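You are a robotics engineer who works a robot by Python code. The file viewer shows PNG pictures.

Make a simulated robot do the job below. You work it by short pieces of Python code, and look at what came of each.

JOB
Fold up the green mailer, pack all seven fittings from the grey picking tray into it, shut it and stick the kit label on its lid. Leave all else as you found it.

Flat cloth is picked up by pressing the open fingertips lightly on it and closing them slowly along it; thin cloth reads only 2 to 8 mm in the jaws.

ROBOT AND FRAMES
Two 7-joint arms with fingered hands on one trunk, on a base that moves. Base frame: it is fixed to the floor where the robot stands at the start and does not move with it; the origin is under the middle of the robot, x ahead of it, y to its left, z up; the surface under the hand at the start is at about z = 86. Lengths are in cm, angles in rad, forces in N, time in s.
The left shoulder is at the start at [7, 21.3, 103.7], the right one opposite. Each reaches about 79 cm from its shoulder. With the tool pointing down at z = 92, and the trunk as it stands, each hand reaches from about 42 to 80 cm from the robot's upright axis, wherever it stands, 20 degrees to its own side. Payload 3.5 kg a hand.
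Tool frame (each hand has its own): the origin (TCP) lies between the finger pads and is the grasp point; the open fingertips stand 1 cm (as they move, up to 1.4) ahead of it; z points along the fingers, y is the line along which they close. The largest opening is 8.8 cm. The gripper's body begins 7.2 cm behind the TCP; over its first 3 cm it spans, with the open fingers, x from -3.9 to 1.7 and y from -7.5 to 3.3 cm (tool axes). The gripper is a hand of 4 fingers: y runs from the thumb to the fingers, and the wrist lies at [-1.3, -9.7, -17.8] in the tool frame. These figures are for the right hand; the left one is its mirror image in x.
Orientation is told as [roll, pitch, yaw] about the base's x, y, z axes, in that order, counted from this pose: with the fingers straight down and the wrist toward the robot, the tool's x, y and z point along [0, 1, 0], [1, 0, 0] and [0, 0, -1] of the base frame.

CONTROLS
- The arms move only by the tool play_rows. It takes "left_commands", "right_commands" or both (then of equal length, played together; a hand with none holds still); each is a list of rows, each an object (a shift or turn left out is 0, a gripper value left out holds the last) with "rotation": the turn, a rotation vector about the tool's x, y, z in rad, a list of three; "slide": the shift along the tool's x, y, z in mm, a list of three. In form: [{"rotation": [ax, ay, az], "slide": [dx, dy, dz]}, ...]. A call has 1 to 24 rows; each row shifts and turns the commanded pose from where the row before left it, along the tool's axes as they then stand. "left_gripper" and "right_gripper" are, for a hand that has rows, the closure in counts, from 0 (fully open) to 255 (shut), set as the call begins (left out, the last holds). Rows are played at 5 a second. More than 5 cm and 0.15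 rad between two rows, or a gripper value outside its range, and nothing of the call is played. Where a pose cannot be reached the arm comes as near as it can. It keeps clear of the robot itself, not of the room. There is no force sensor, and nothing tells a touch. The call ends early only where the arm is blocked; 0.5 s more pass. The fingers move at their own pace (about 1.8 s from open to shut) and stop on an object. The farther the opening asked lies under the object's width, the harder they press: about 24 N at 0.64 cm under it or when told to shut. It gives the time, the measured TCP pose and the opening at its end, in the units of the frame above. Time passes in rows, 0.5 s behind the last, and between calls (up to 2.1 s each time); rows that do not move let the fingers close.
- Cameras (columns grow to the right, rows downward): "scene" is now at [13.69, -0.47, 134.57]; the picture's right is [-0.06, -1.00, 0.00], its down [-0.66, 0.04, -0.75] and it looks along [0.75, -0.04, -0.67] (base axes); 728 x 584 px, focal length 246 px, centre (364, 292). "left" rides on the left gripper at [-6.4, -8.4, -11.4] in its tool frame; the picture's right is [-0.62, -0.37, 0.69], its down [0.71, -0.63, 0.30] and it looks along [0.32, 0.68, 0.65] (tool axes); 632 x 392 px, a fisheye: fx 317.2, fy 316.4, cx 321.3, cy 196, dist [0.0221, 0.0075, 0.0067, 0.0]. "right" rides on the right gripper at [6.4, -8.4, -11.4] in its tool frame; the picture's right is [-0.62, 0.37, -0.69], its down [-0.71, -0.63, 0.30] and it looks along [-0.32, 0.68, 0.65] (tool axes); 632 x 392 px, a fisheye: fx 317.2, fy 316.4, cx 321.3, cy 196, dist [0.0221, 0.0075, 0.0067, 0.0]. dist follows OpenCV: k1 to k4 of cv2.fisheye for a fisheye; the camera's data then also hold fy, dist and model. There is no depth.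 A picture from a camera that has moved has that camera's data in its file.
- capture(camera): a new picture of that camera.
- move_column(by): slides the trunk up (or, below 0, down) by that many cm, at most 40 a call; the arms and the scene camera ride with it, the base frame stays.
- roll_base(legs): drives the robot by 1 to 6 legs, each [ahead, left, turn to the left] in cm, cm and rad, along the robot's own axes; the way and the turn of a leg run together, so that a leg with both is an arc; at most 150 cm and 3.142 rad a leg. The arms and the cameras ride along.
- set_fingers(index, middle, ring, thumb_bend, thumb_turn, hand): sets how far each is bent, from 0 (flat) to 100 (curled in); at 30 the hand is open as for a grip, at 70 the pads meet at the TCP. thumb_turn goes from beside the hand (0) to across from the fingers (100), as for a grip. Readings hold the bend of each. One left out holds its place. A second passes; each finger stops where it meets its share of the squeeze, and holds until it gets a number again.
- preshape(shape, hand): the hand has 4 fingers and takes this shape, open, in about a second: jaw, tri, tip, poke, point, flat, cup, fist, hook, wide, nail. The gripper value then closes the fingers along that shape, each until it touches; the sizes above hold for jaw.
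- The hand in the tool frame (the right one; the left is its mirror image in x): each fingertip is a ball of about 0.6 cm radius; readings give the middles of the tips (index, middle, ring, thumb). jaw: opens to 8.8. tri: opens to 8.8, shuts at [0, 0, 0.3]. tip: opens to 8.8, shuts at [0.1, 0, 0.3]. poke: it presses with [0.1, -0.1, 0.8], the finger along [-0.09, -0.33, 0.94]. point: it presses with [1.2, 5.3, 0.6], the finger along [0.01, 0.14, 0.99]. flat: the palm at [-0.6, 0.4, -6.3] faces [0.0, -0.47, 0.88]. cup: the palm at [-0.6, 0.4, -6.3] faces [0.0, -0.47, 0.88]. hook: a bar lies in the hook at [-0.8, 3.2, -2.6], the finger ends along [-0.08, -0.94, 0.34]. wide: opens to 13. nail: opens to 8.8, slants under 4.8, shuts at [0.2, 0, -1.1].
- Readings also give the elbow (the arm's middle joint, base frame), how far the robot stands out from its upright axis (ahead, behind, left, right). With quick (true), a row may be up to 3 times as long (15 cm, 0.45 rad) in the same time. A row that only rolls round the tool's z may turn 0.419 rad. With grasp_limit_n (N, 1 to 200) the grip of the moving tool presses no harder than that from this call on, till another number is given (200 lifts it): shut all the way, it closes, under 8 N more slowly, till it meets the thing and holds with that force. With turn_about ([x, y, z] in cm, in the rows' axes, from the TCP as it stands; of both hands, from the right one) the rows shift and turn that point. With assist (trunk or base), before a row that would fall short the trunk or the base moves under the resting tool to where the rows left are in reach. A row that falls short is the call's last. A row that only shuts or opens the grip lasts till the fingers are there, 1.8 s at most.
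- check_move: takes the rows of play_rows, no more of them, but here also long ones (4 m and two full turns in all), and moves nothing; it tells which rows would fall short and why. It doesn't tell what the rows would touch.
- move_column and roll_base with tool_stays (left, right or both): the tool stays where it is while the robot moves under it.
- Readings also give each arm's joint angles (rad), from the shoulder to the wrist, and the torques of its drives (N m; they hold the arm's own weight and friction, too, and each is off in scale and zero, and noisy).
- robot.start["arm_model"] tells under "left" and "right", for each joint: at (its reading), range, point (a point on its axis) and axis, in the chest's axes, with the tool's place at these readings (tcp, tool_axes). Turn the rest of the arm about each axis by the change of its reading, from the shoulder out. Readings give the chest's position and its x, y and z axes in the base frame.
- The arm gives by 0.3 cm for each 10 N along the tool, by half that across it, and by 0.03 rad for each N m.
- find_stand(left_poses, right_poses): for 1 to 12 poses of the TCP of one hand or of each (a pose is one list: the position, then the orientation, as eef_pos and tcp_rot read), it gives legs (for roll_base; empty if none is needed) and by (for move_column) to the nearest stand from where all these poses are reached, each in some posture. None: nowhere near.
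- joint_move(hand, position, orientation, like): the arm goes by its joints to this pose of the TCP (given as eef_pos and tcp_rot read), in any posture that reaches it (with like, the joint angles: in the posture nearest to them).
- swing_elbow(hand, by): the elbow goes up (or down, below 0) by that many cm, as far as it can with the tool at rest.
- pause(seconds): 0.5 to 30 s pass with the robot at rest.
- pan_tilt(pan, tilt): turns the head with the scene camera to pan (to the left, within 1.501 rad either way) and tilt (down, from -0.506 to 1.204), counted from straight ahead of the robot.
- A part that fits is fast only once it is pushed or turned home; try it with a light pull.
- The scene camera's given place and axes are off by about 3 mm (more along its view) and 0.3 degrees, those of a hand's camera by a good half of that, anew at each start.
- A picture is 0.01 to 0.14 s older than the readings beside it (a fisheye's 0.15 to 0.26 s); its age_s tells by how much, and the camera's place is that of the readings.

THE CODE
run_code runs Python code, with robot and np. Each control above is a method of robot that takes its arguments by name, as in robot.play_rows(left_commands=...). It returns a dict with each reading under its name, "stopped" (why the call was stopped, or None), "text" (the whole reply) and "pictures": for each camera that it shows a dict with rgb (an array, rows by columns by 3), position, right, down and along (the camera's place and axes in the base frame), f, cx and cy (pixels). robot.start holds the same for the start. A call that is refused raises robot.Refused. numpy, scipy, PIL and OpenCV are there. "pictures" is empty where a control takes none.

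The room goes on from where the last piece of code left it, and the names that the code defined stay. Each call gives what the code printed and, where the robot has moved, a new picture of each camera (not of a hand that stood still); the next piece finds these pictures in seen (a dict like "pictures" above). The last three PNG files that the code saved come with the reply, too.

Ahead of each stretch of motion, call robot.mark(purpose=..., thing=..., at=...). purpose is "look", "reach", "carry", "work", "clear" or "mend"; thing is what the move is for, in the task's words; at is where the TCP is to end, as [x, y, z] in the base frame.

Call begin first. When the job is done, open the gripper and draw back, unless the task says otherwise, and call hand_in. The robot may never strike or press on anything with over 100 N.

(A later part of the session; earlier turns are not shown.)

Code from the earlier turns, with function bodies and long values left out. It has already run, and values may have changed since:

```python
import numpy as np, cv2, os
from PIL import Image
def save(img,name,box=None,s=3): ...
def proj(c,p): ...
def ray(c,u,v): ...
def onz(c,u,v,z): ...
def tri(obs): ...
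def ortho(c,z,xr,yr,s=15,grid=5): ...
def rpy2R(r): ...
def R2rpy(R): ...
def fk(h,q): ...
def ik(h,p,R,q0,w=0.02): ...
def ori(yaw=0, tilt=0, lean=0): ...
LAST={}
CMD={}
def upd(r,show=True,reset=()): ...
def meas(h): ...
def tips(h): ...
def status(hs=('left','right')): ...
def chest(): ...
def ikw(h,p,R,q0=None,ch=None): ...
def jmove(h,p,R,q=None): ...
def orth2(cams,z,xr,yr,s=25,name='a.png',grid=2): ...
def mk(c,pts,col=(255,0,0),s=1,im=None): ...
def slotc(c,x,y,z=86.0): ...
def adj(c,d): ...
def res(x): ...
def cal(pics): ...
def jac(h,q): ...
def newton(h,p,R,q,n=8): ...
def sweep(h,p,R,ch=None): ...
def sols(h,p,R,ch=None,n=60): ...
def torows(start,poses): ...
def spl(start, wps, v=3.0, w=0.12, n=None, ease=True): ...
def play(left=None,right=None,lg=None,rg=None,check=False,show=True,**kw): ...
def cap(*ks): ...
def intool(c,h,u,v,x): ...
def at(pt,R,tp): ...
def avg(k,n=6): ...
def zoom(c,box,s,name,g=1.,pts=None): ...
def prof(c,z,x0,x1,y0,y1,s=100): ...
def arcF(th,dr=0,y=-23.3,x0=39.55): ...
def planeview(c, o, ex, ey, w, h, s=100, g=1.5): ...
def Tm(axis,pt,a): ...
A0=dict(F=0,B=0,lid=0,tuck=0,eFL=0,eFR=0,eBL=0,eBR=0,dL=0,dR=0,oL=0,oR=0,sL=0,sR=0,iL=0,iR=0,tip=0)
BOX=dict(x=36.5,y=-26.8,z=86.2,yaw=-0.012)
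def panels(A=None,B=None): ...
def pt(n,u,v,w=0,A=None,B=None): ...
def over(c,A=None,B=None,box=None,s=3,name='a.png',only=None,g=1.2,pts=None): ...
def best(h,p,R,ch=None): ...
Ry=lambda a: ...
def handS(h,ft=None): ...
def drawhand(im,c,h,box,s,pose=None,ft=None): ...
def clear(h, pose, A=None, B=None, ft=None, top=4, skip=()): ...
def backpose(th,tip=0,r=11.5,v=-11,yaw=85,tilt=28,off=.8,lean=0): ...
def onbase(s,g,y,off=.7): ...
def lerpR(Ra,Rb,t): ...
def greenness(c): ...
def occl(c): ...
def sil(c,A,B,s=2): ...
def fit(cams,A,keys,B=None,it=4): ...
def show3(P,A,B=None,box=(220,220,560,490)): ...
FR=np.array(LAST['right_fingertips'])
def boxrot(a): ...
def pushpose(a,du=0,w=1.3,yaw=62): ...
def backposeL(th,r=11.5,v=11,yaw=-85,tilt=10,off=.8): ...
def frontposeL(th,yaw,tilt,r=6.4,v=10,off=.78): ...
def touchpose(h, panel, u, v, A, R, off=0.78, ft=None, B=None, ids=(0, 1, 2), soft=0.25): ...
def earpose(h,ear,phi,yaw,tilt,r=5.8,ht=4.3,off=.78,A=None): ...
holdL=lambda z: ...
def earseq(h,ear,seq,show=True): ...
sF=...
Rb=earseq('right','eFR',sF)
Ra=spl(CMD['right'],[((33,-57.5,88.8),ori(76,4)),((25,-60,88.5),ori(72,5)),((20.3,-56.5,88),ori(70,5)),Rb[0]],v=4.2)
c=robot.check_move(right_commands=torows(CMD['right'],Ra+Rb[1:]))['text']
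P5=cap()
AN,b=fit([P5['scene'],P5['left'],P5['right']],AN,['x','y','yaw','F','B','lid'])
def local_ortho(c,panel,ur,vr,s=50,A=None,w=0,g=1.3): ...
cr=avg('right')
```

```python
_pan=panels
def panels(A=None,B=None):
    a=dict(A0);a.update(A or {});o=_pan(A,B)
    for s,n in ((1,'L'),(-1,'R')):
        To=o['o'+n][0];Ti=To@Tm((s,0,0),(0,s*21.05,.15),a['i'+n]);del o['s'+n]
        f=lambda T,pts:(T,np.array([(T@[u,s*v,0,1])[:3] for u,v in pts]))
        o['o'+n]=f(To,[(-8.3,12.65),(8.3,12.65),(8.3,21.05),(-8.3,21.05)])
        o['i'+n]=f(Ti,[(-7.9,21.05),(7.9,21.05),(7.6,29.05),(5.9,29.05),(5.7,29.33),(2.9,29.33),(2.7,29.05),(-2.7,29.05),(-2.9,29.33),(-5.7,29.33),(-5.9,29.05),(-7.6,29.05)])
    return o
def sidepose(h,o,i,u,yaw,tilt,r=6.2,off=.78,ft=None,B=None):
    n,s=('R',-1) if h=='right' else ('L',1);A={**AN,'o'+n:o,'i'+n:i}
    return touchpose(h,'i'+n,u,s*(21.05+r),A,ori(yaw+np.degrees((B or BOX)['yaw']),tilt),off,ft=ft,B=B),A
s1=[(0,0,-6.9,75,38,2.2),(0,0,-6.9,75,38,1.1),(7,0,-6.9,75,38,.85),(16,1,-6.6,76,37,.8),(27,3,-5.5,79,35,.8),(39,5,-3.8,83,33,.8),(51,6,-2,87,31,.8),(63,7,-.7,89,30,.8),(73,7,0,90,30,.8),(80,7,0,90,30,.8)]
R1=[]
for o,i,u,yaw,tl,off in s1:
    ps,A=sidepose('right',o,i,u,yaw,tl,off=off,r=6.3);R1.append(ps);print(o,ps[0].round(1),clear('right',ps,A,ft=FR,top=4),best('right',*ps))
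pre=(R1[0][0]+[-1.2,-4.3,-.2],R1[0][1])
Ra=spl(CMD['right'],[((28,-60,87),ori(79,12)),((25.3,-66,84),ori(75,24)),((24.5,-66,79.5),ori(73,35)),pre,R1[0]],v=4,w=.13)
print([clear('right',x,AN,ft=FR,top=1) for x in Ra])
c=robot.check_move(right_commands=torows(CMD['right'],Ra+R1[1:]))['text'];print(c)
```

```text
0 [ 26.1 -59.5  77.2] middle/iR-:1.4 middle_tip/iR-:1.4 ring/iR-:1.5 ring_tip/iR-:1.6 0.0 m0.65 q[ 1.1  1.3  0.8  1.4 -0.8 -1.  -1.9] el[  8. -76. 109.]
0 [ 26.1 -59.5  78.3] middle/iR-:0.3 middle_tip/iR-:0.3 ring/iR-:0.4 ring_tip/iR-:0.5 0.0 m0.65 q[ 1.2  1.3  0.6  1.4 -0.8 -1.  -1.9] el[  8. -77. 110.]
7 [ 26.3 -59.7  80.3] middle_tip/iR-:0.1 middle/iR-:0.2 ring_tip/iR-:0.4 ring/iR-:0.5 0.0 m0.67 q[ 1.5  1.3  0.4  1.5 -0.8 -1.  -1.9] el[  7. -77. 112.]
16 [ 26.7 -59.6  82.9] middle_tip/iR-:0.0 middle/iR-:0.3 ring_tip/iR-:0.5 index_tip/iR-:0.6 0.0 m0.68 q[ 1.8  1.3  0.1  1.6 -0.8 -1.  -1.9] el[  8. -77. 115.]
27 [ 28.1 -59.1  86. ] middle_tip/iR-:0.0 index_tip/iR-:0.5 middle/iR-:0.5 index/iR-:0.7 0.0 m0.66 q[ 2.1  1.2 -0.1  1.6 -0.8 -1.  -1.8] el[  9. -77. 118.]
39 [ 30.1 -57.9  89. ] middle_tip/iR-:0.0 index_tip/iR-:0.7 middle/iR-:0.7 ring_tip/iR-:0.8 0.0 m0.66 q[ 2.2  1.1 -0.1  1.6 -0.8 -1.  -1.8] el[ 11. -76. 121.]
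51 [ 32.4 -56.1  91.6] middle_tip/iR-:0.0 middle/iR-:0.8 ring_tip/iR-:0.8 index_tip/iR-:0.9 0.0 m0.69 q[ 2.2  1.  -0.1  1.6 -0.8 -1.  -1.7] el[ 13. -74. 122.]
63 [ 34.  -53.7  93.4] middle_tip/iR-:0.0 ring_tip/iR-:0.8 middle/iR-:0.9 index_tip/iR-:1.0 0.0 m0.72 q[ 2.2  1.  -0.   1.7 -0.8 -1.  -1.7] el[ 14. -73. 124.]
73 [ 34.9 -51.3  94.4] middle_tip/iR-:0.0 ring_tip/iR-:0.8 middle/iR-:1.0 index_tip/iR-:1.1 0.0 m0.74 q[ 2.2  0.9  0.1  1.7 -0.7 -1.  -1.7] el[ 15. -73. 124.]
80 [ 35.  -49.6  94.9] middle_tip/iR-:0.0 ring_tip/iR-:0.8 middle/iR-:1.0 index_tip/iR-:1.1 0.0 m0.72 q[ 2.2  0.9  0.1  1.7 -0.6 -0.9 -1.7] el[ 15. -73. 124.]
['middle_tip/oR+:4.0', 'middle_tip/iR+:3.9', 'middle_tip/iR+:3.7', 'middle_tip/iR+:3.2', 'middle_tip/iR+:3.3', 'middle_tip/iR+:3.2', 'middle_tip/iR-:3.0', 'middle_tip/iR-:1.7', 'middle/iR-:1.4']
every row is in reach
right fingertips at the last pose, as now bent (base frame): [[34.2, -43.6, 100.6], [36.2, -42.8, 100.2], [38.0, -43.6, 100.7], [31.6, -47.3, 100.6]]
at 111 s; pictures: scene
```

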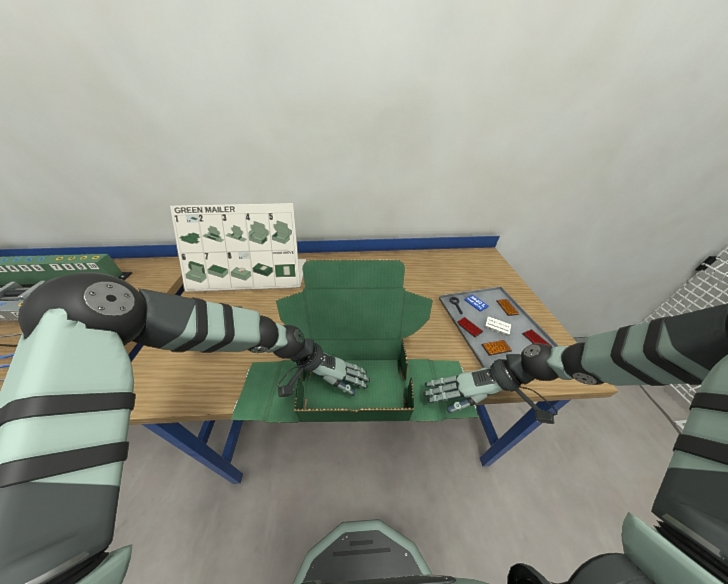

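```python
robot.mark(purpose='reach',thing='right side wall of the green mailer',at=list(Ra[-1][0]))
play(right=Ra,show=False)
robot.mark(purpose='work',thing='right side wall of the green mailer',at=list(R1[-1][0]))
play(right=R1[1:]);P5=cap();AN.update(oR=80,iR=7);AN,b=fit([P5['scene'],P5['left']],AN,['x','y','yaw','oR','iR','B','F']);BOX.update(b);show3(P5,AN)
over(P5['scene'],AN,box=(280,310,480,445),s=6,name='a.png')
```

```text
["right joints allow a turn about the tool's z of: [6.109, -1.571]"]
["right joints allow a turn about the tool's z of: [5.76, -1.92]"]
right [ 35.07 -49.6   94.83] [0.002, -0.521, 1.521] err [ 0.06 -0.01 -0.02] [-0.003  0.002 -0.003] w 8.04 flat [0.0, 0.0, 0.0, 70.0, 0.0]
   tips [[34.37, -43.54, 100.56], [36.41, -42.93, 101.24], [38.09, -43.67, 100.64], [31.77, -47.42, 100.62]] q [1.906, 1.251, 0.897, 1.759, 0.297, -0.942, -2.117] el [10.35, -76.15, 117.81]
{'x': 37.16, 'y': -27.64, 'yaw': -0.012, 'oR': 71.2, 'iR': 28.7, 'B': 82.0, 'F': 86.8}
at 116 s; pictures: scene, right, b.png, a.png
```

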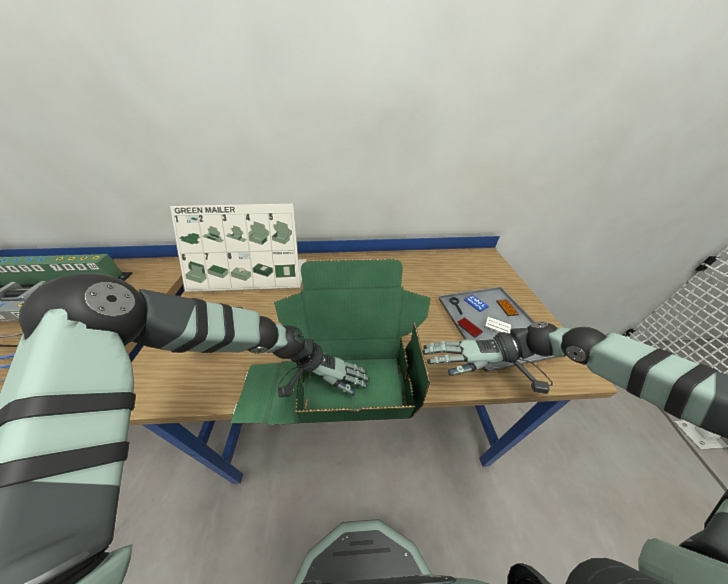

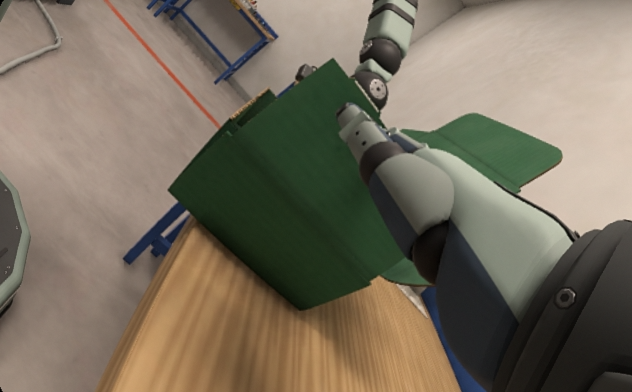

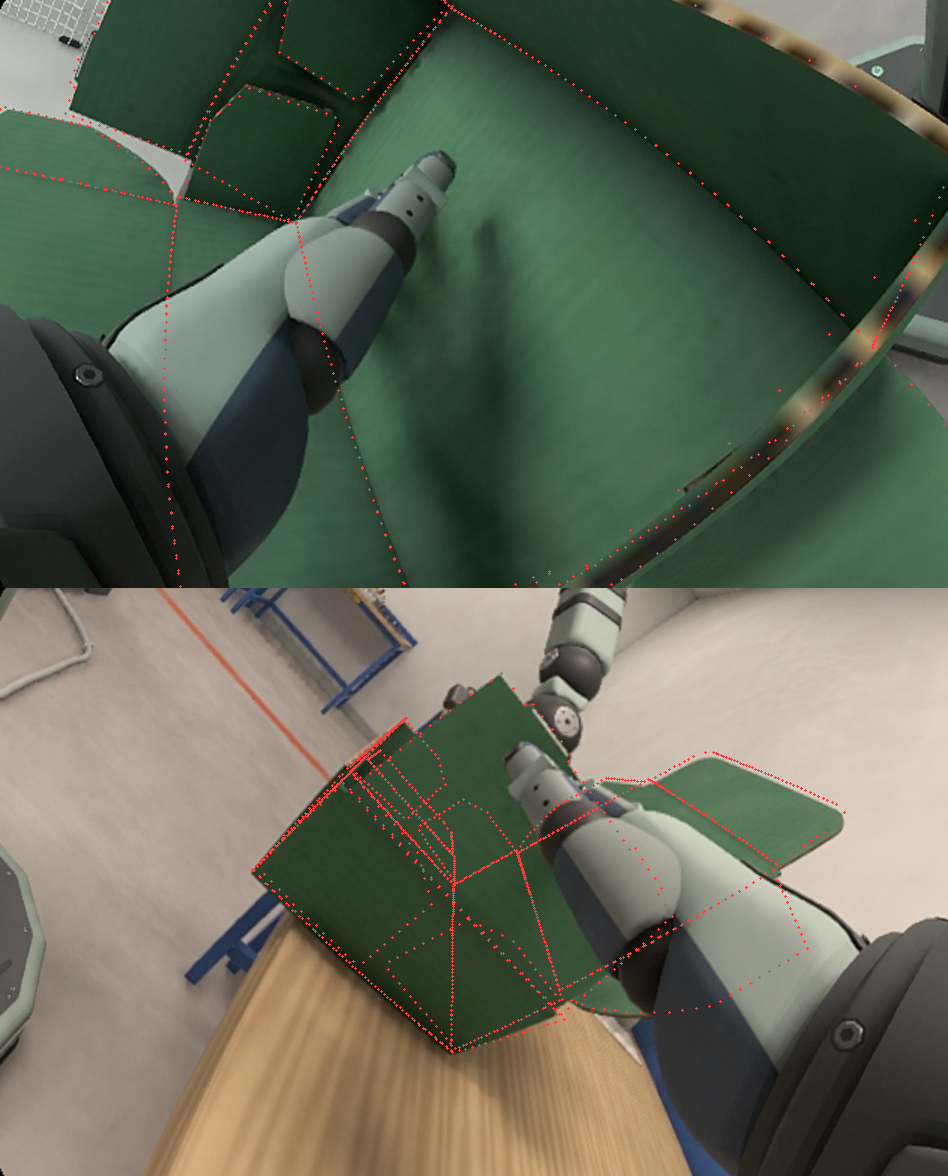

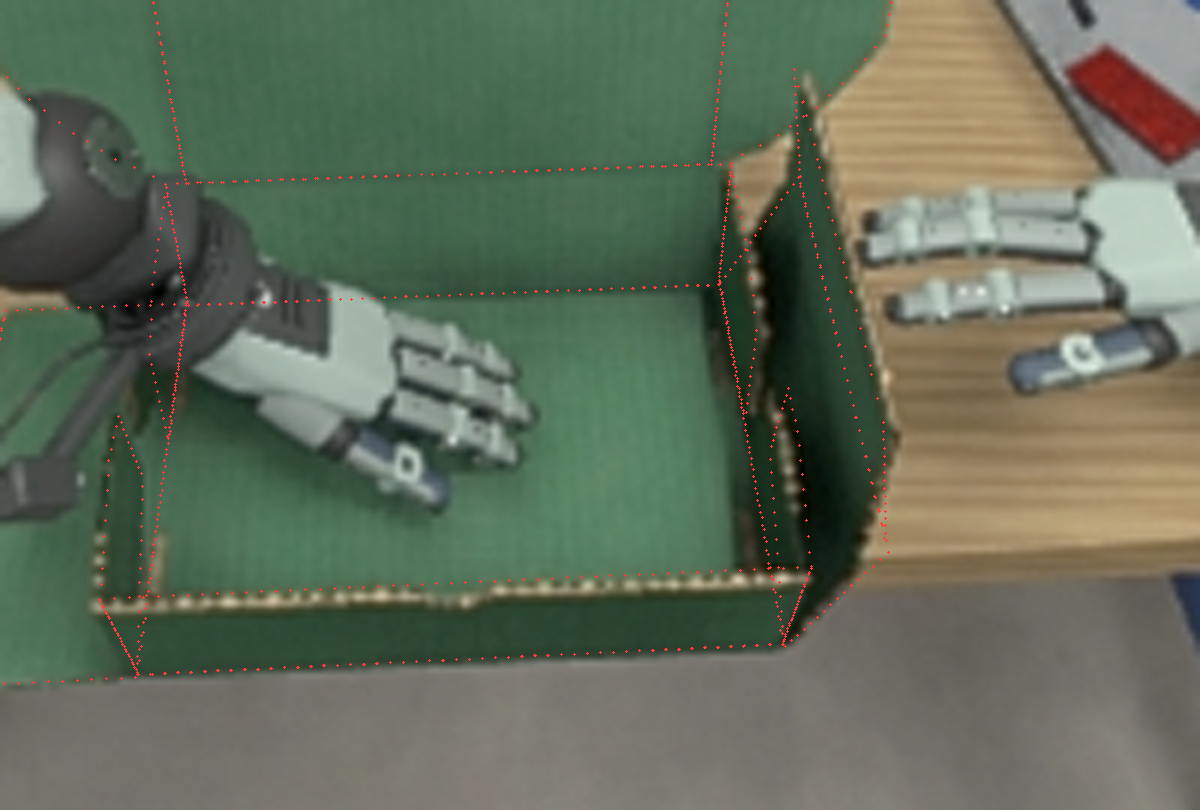

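```python
robot.mark(purpose='work',thing='right side wall of the green mailer',at=list(CMD['right'][0]))
upd(robot.preshape(shape='jaw',hand='right'),False)
def jawft(h,c):
    y=4.4*(1-c/255)+.6;z=.25+.25*np.sin(np.pi*c/255)
    f=np.array([[.5,y,z],[-.9,y+.05,z+.05],[-2.3,y+.05,z-.25],[0,-y-.05,z-.1]]);return f*[-1,1,1] if h=='left' else f
def rollpose(h,i,tilt,c,r,u=.4,o=90):
    ft=jawft(h,c);ps,A=sidepose(h,o,i,u,90 if h=='right' else -90,tilt,r=r,ft=ft);return ps,A,ft
P5=cap();AN,b=fit([P5['scene'],P5['left']],{**AN,'oR':60,'iR':15},['oR','iR']);status(('right',));print(clear('right',meas('right'),AN))
for i,tl,c,r,o in [(22,42,30,6.2,76),(25,42,55,6.2,88),(45,40,55,6.2,90),(65,36,55,6.2,90),(82,32,55,6.2,90),(97,26,55,6.2,90),(115,18,75,6.,90),(130,10,102,5.8,90),(145,4,138,5.5,90),(160,0,178,5.2,90),(178,0,232,4.9,90)]:
    ps,A,ft=rollpose('right',i,tl,c,r,o=o);T=panels(A)['oR'][0];th=np.linalg.inv(T)@np.r_[ps[0]+ps[1]@ft[3],1]
    print(i,ps[0].round(1),'thumb h %.1f gap %.1f'%(-th[1]-12.65,-th[2]-.8),clear('right',ps,A,ft=ft,top=5))
```

```text
{'oR': 64.0, 'iR': 21.1}
right [ 35.07 -49.65  94.79] [0.001, -0.528, 1.521] err [ 0.06 -0.06 -0.06] [ 0.004  0.001 -0.003] w 8.38 jaw [29.0, 29.0, 26.0, 33.0, 89.0]
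   tips [[34.8, -45.09, 97.17], [36.25, -45.12, 97.15], [37.76, -45.07, 97.79], [33.85, -52.95, 92.42]] q [1.904, 1.253, 0.897, 1.759, 0.295, -0.942, -2.117] el [10.35, -76.15, 117.81]
ring_tip/iR-:-0.0 index_tip/iR-:0.1 middle_tip/iR-:0.1 middle/iR-:0.4
22 [ 36.7 -45.9  97.9] thumb h 10.3 gap 5.7 middle_tip/iR-:0.0 index_tip/iR-:0.1 ring_tip/iR-:0.2 middle/iR-:0.6 index/iR-:0.9
25 [ 36.8 -42.2  98.3] thumb h 9.2 gap 3.7 middle_tip/iR-:0.0 index_tip/iR-:0.1 ring_tip/iR-:0.3 middle/iR-:0.8 index/iR-:0.9
45 [ 36.8 -39.8  97.4] thumb h 8.3 gap 1.7 middle_tip/iR-:0.0 index_tip/iR-:0.1 ring_tip/iR-:0.3 index/iR-:1.0 middle/iR-:1.0
65 [ 36.9 -38.5  96. ] thumb h 7.2 gap 0.5 middle_tip/iR-:0.0 index_tip/iR-:0.1 ring_tip/iR-:0.3 thumb_tip/eFR-:0.5 thumb_tip/oR-:0.5
82 [ 36.9 -37.8  94.6] thumb h 6.0 gap 0.0 index_tip/iR-:0.0 middle_tip/iR-:0.0 thumb_tip/oR-:0.0 thumb_tip/eFR-:0.1 ring_tip/iR-:0.3
97 [ 36.9 -37.7  93.4] thumb h 5.1 gap 0.2 index_tip/iR-:0.0 middle_tip/iR-:0.0 thumb_tip/eFR-:0.0 thumb_tip/oR-:0.2 ring_tip/iR-:0.3
115 [ 36.9 -38.   92.2] thumb h 4.5 gap 0.4 index_tip/iR-:0.0 middle_tip/iR-:0.0 thumb_tip/eFR-:0.0 ring_tip/iR-:0.2 thumb/eFR-:0.3
130 [ 36.8 -38.4  91.5] thumb h 4.3 gap 0.5 index_tip/iR-:0.0 middle_tip/iR-:0.0 thumb_tip/eFR-:0.1 ring_tip/iR-:0.2 thumb/eFR-:0.4
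145 [ 36.8 -38.9  90.9] thumb h 4.1 gap 0.4 index_tip/iR-:0.0 middle_tip/iR-:0.0 thumb_tip/eFR-:0.0 ring_tip/iR-:0.2 thumb/eFR-:0.3
160 [ 36.7 -39.4  90.5] thumb h 3.9 gap 0.3 thumb_tip/eFR-:-0.1 index_tip/iR-:0.0 middle_tip/iR-:0.0 ring_tip/iR-:0.2 thumb/eFR-:0.2
178 [ 36.6 -40.   90. ] thumb h 3.6 gap -0.0 thumb_tip/eFR-:-0.3 thumb/eFR-:-0.1 index_tip/iR-:0.0 thumb_tip/oR-:-0.0 middle_tip/iR-:0.1
at 117 s; pictures: scene
```

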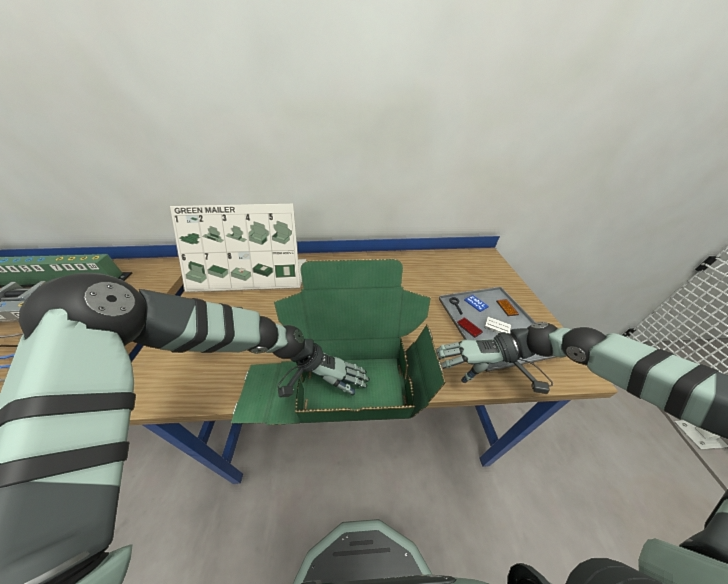

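```python
AN.update(eFR=89,eBR=90)
Rr=[rollpose('right',i,tl,48,r,o=o)[0] for i,tl,r,o in [(22,34,5,68),(24,38,5.8,76),(27,40,6.2,84),(36,40,6.2,89),(48,39,6.2,90),(60,37,6.2,90)]]
robot.mark(purpose='work',thing='right side wall of the green mailer',at=list(Rr[-1][0]))
play(right=Rr,rg=48);print(LAST['right_fingertips']);P5=cap();AN,b=fit([P5['scene'],P5['left']],{**AN,'oR':90,'iR':58},['x','y','yaw','oR','iR','B','F']);BOX.update(b);show3(P5,AN)
over(P5['scene'],AN,box=(280,310,480,445),s=6,name='a.png');cl=avg('left');zoom(cl,(60,0,360,190),4.5,'c.png',2.0);print()
```

```text
["right joints allow a turn about the tool's z of: [5.585, -2.269]"]
right [ 37.   -38.79  96.25] [0.004, -0.647, 1.554] err [ 0.13  0.05 -0.08] [ 0.001  0.003 -0.002] w 7.22 jaw [37.0, 38.0, 37.0, 37.0, 98.0]
   tips [[36.51, -35.25, 98.48], [38.08, -35.27, 98.53], [39.38, -35.48, 98.74], [36.98, -41.97, 93.42]] q [1.71, 1.051, 1.037, 1.801, 0.007, -0.78, -1.894] el [15.55, -73.17, 116.59]
[[0.55, 4.16, 0.35], [-1.02, 4.2, 0.31], [-2.32, 4.17, 0.02], [-0.03, -4.24, 0.34]]
{'x': 37.18, 'y': -27.62, 'yaw': -0.012, 'oR': 92.0, 'iR': 59.6, 'B': 82.0, 'F': 86.6}
at 119 s; pictures: scene, right, b.png, a.png, c.png
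```

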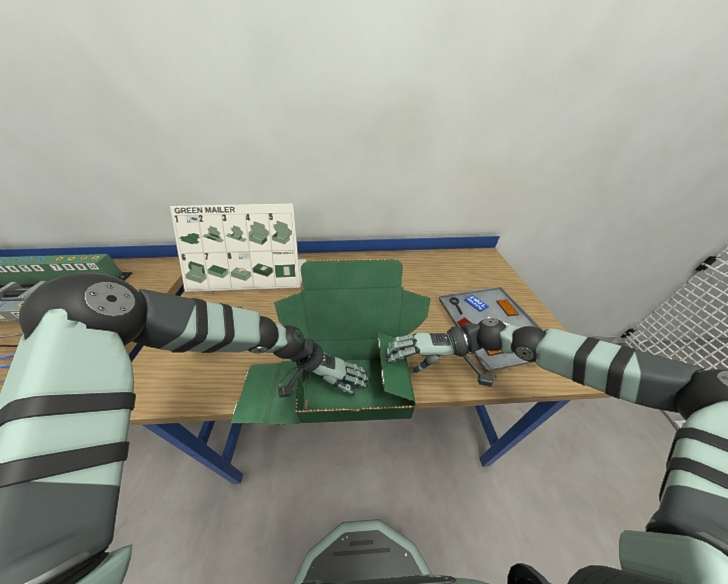

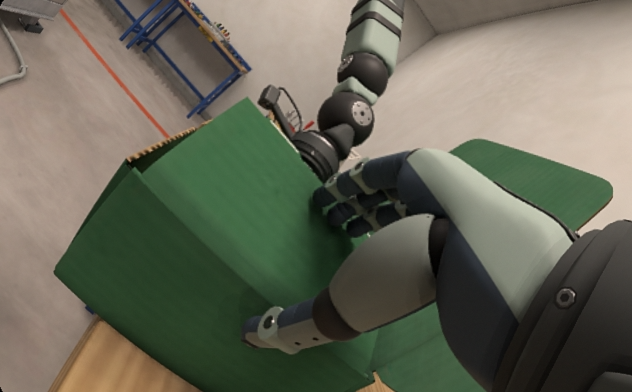

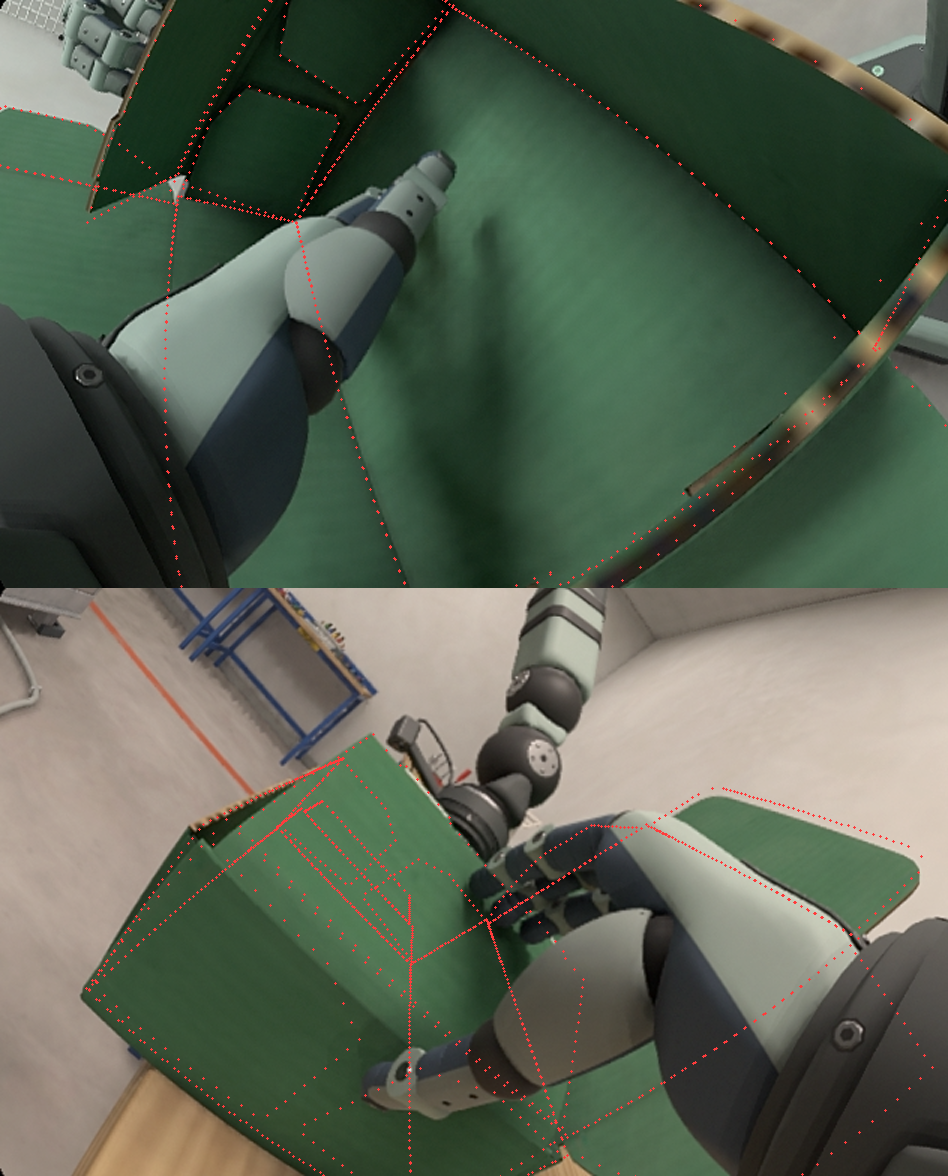

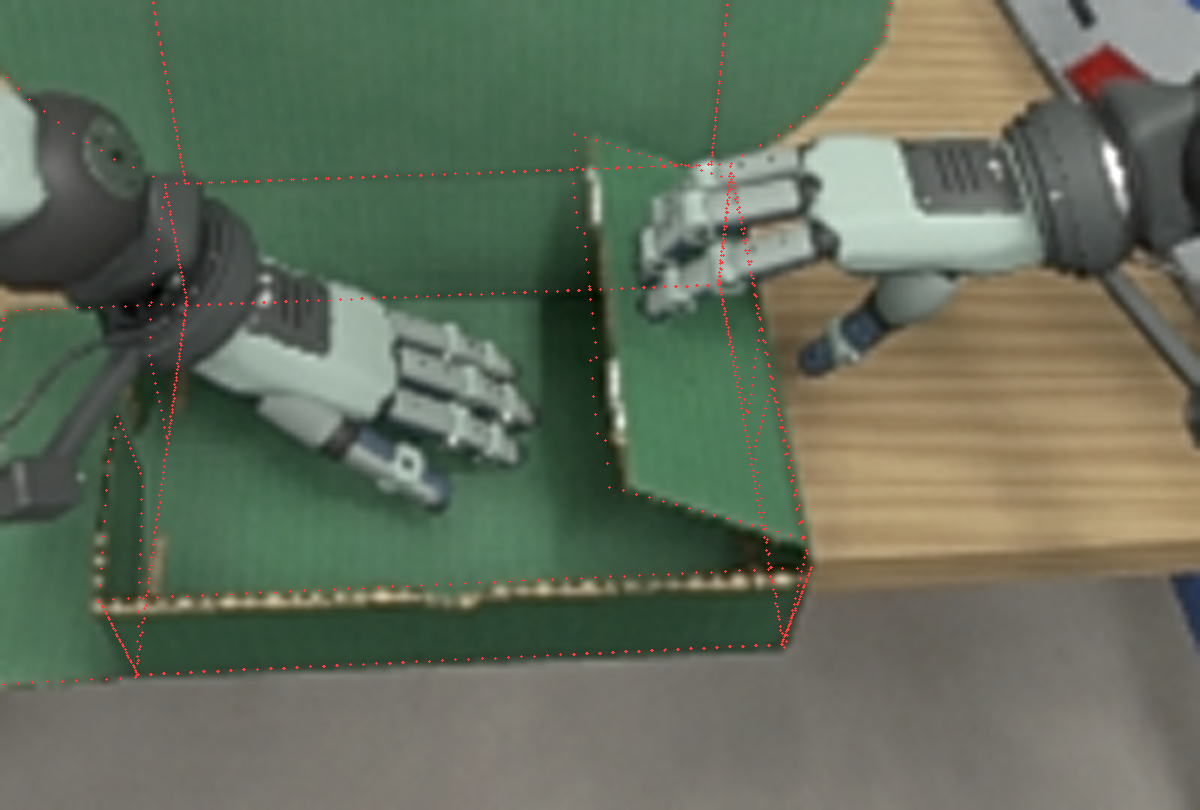

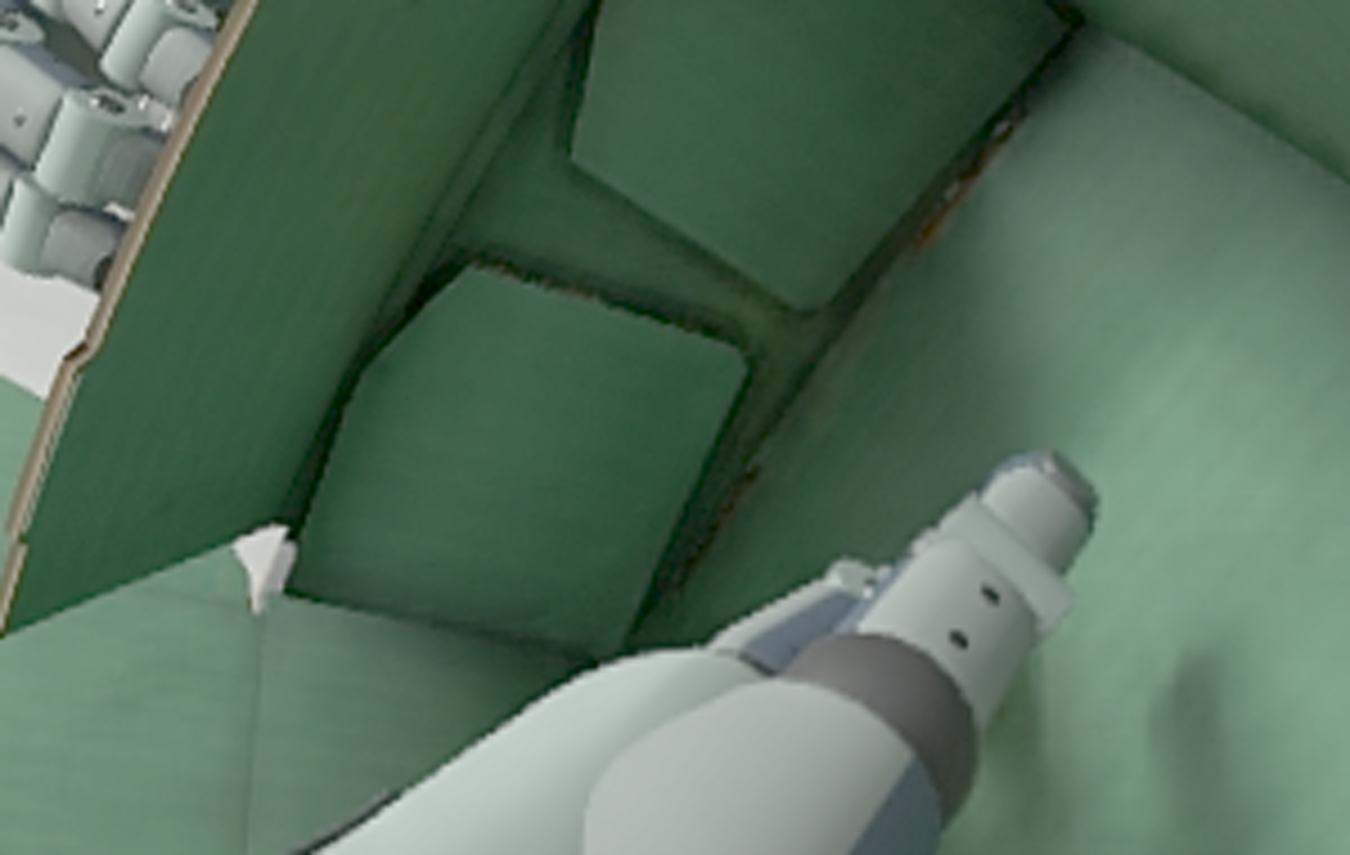

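```python
def rp(h,lst,out=.15): 
    s=-1 if h=='right' else 1
    return [(lambda ps:(ps[0]+[0,s*out,0],ps[1]))(rollpose(h,i,tl,c,r)[0]) for i,tl,c,r in lst]
robot.mark(purpose='work',thing='right side wall of the green mailer',at=list(rp('right',[(178,0,232,4.9)])[0][0]))
play(right=rp('right',[(72,34,48,6.2),(84,31,48,6.2),(96,26,48,6.2),(108,21,48,6.1)]),show=False)
play(right=rp('right',[(120,16,78,6.),(131,10,105,5.8),(140,6,125,5.6)]),rg=125);print(LAST['right_fingertips'])
P5=cap();AN.update(oR=89,iR=140);show3(P5,AN);over(P5['scene'],AN,box=(280,310,480,445),s=6,name='a.png')
```

```text
["right joints allow a turn about the tool's z of: [5.411, -2.094]"]
["right joints allow a turn about the tool's z of: [5.236, -1.92]"]
right [ 36.8  -38.59  91.01] [-0.001, -0.11, 1.558] err [-0.04  0.24 -0.09] [ 0.005 -0.001 -0.001] w 5.72 jaw [41.0, 40.0, 43.0, 47.0, 99.0]
   tips [[36.31, -34.79, 91.11], [37.76, -34.68, 91.16], [39.18, -34.98, 91.35], [36.79, -41.48, 90.41]] q [1.944, 0.808, 0.913, 1.866, 0.422, -0.473, -1.902] el [20.29, -68.47, 121.88]
[[0.54, 3.78, 0.32], [-0.91, 3.92, 0.28], [-2.33, 3.66, 0.06], [-0.03, -2.94, 0.28]]
at 122 s; pictures: scene, right, b.png, a.png
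```

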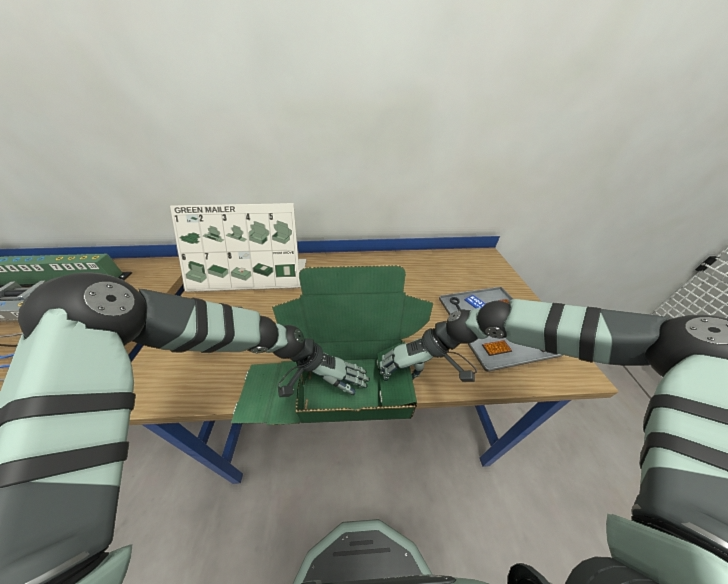

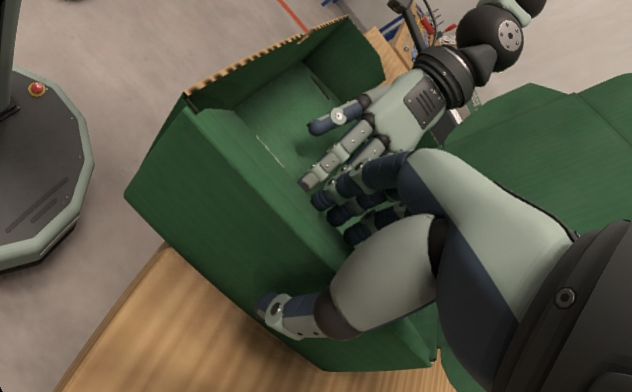

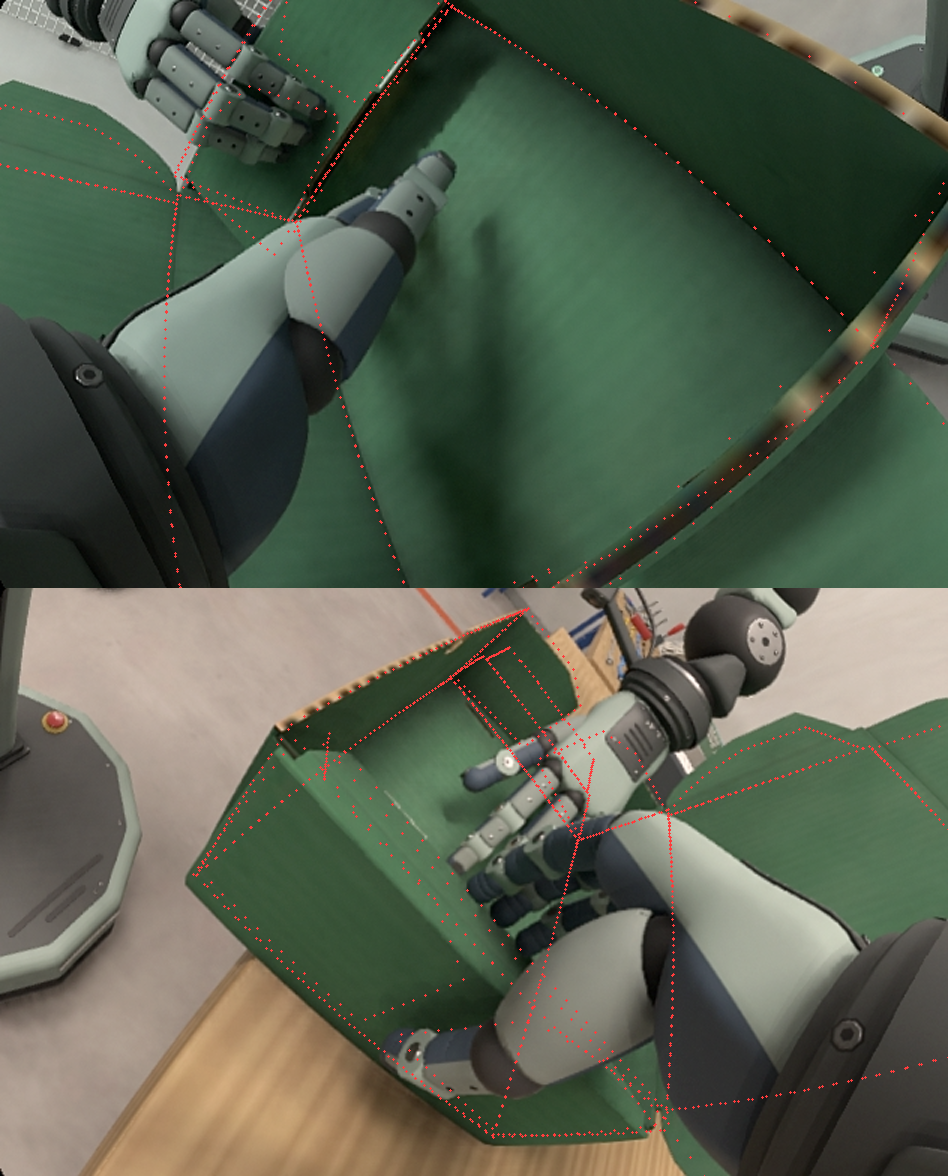

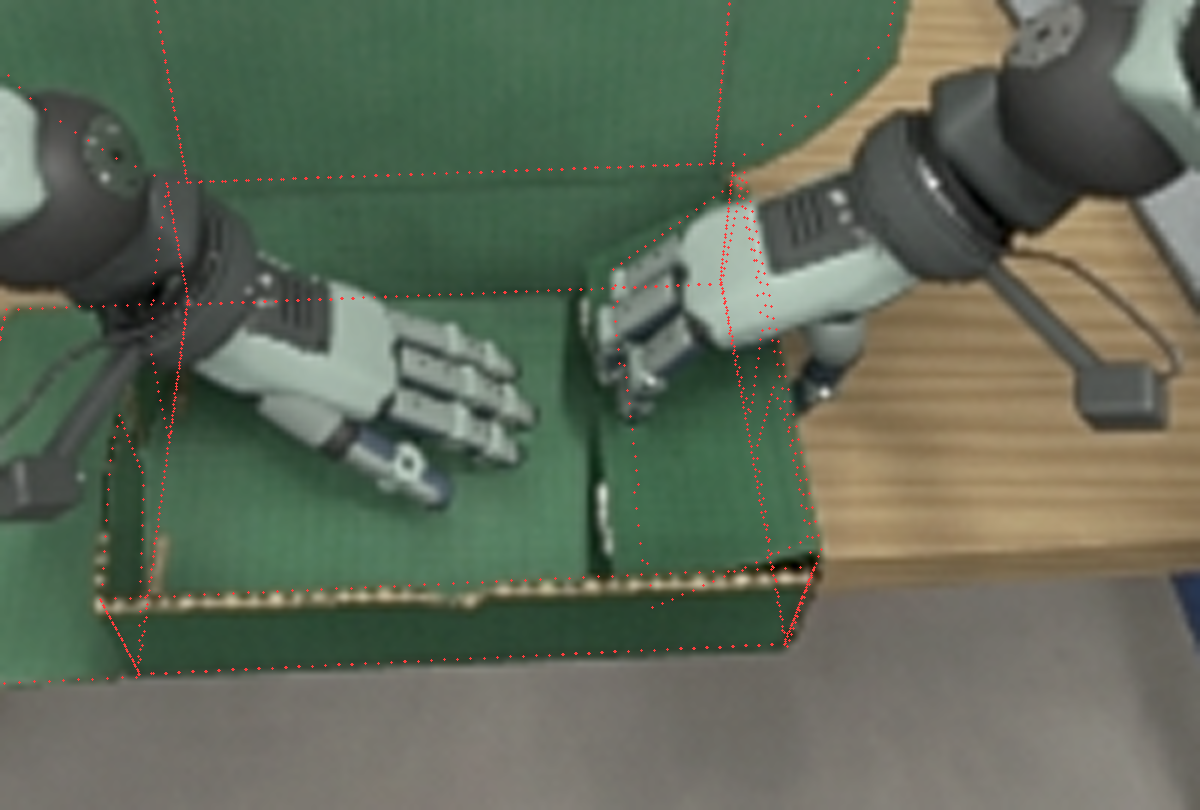

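```python
status(('right',));print(LAST['right_fingertips'],LAST['right_joint torques'])
AN,b=fit([P5['scene'],P5['right']],{**AN,'iR':126,'B':87},['x','y','yaw','oR','B','F','lid'])
for i in (122,): over(P5['scene'],{**AN,'iR':i},b,box=(280,310,480,445),s=6,name='a.png',only=('iR','oR','base'))
over(P5['left'],{**AN,'iR':122},b,box=(60,0,360,190),s=4,name='b.png',only=('iR','oR','base'),g=1.8)
print(clear('right',meas('right'),{**AN,'iR':122},b,top=6))
```

```text
right [ 36.8  -38.59  91.01] [-0.001, -0.11, 1.558] err [-0.04  0.24 -0.09] [ 0.005 -0.001 -0.001] w 5.72 jaw [41.0, 40.0, 43.0, 47.0, 99.0]
   tips [[36.31, -34.79, 91.11], [37.76, -34.68, 91.16], [39.18, -34.98, 91.35], [36.79, -41.48, 90.41]] q [1.944, 0.808, 0.913, 1.866, 0.422, -0.473, -1.902] el [20.29, -68.47, 121.88]
[[0.54, 3.78, 0.32], [-0.91, 3.92, 0.28], [-2.33, 3.66, 0.06], [-0.03, -2.94, 0.28]] [11.62, -0.81, 5.83, 0.01, -0.26, -0.1, 0.07]
{'x': 37.12, 'y': -28.02, 'yaw': -0.017, 'oR': 93.2, 'B': 86.0, 'F': 88.0, 'lid': 1.8}
index_tip/iR-:-0.6 middle_tip/iR-:-0.6 ring_tip/iR-:-0.6 index/iR-:0.1 thumb_tip/eFR-:0.2 thumb_tip/oR-:0.2
at 122 s; pictures: a.png, b.png
```

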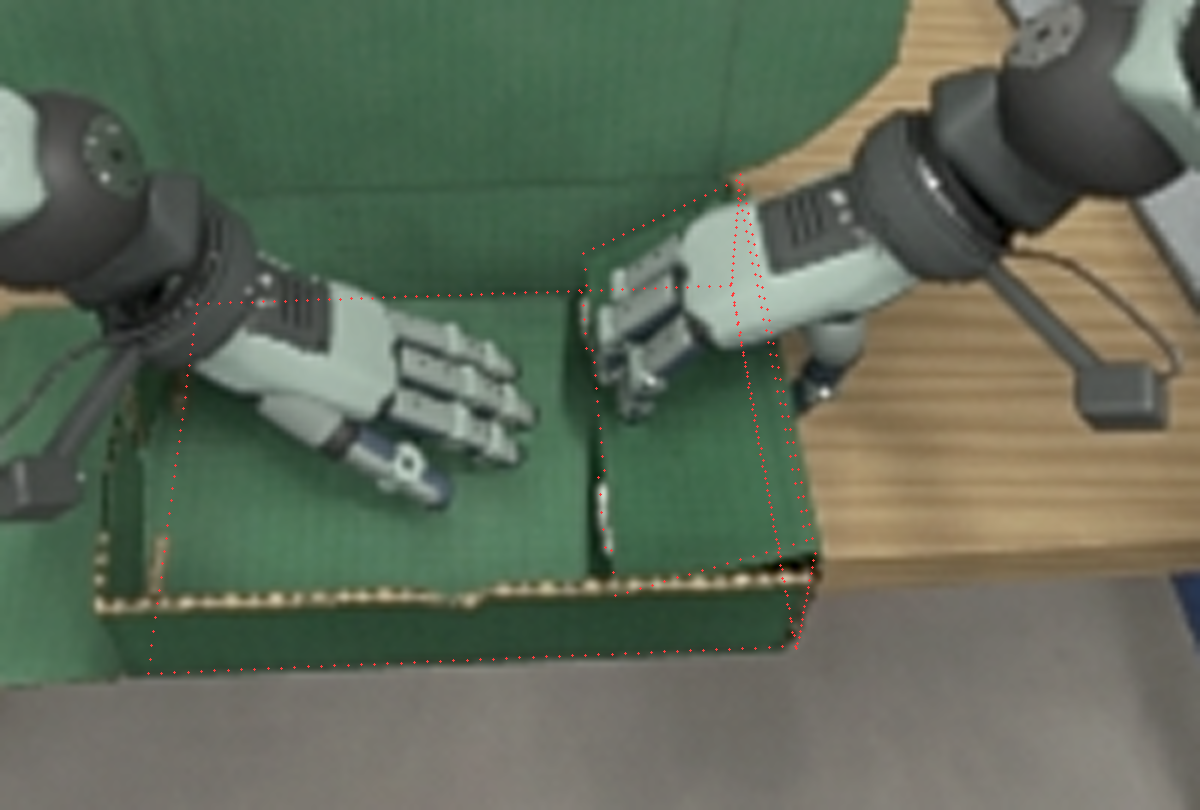

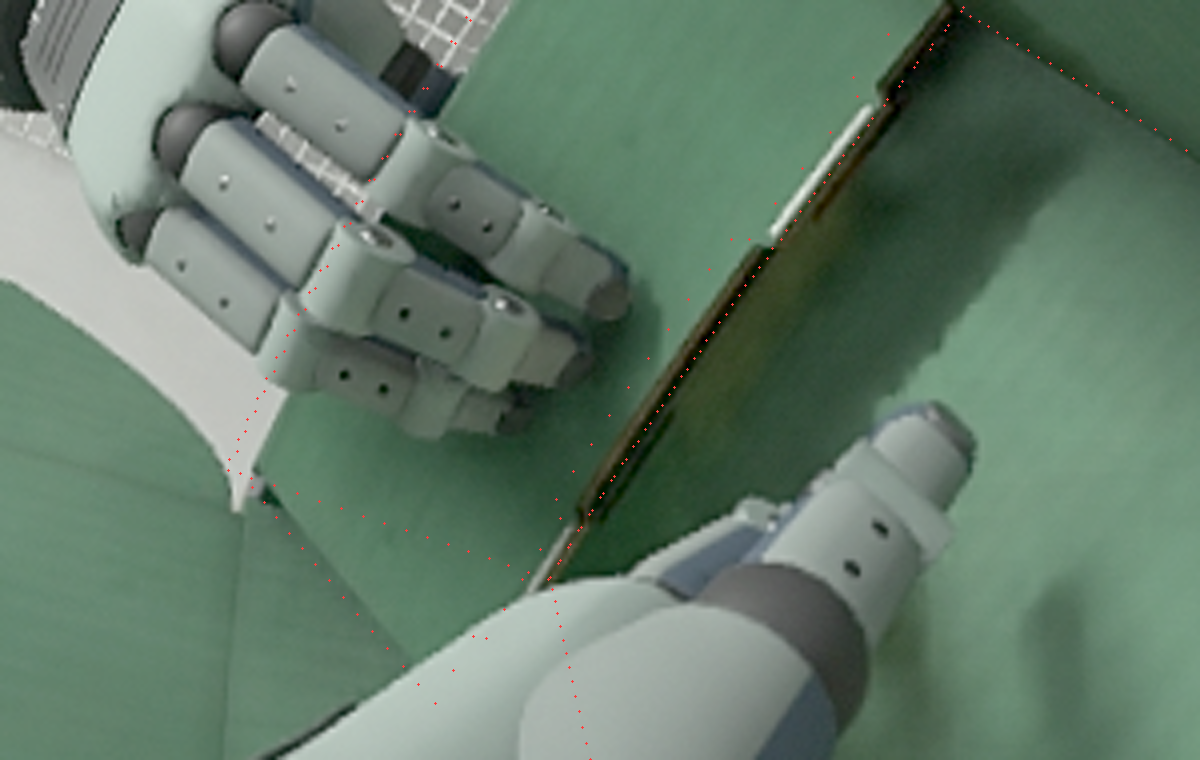

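```python
AN.update(oR=90,B=86,F=88,lid=0)
play(right=rp('right',[(143,5,135,5.6),(152,2,158,5.4),(162,0,183,5.2),(171,0,210,5.0),(178,0,232,4.9),(178,0,232,4.9),(178,0,232,4.9)],out=.1),rg=255);print(LAST['right_fingertips'],LAST['right_joint torques'])
P5=cap();AN.update(iR=178);over(P5['scene'],AN,box=(280,310,480,445),s=6,name='a.png',only=('iR','oR','base'));cl=avg('left');zoom(cl,(60,0,360,190),4.5,'c.png',2.0);print()
```

```text
["right joints allow a turn about the tool's z of: [5.236, -1.92]"]
right [ 36.63 -39.98  89.91] [0.001, 0.0, 1.559] err [-0.01  0.13 -0.09] [0.    0.001 0.   ] w 3.14 jaw [53.0, 53.0, 48.0, 61.0, 100.0]
   tips [[36.18, -37.59, 89.65], [37.52, -37.47, 89.56], [39.1, -36.89, 89.94], [36.48, -41.27, 89.77]] q [1.979, 0.766, 0.871, 1.868, 0.487, -0.438, -1.906] el [20.57, -67.58, 123.0]
[[0.48, 2.38, 0.26], [-0.86, 2.52, 0.35], [-2.43, 3.12, -0.03], [0.13, -1.29, 0.14]] [12.49, -1.15, 6.09, -0.34, -0.2, -0.08, 0.09]
at 124 s; pictures: scene, right, a.png, c.png
```

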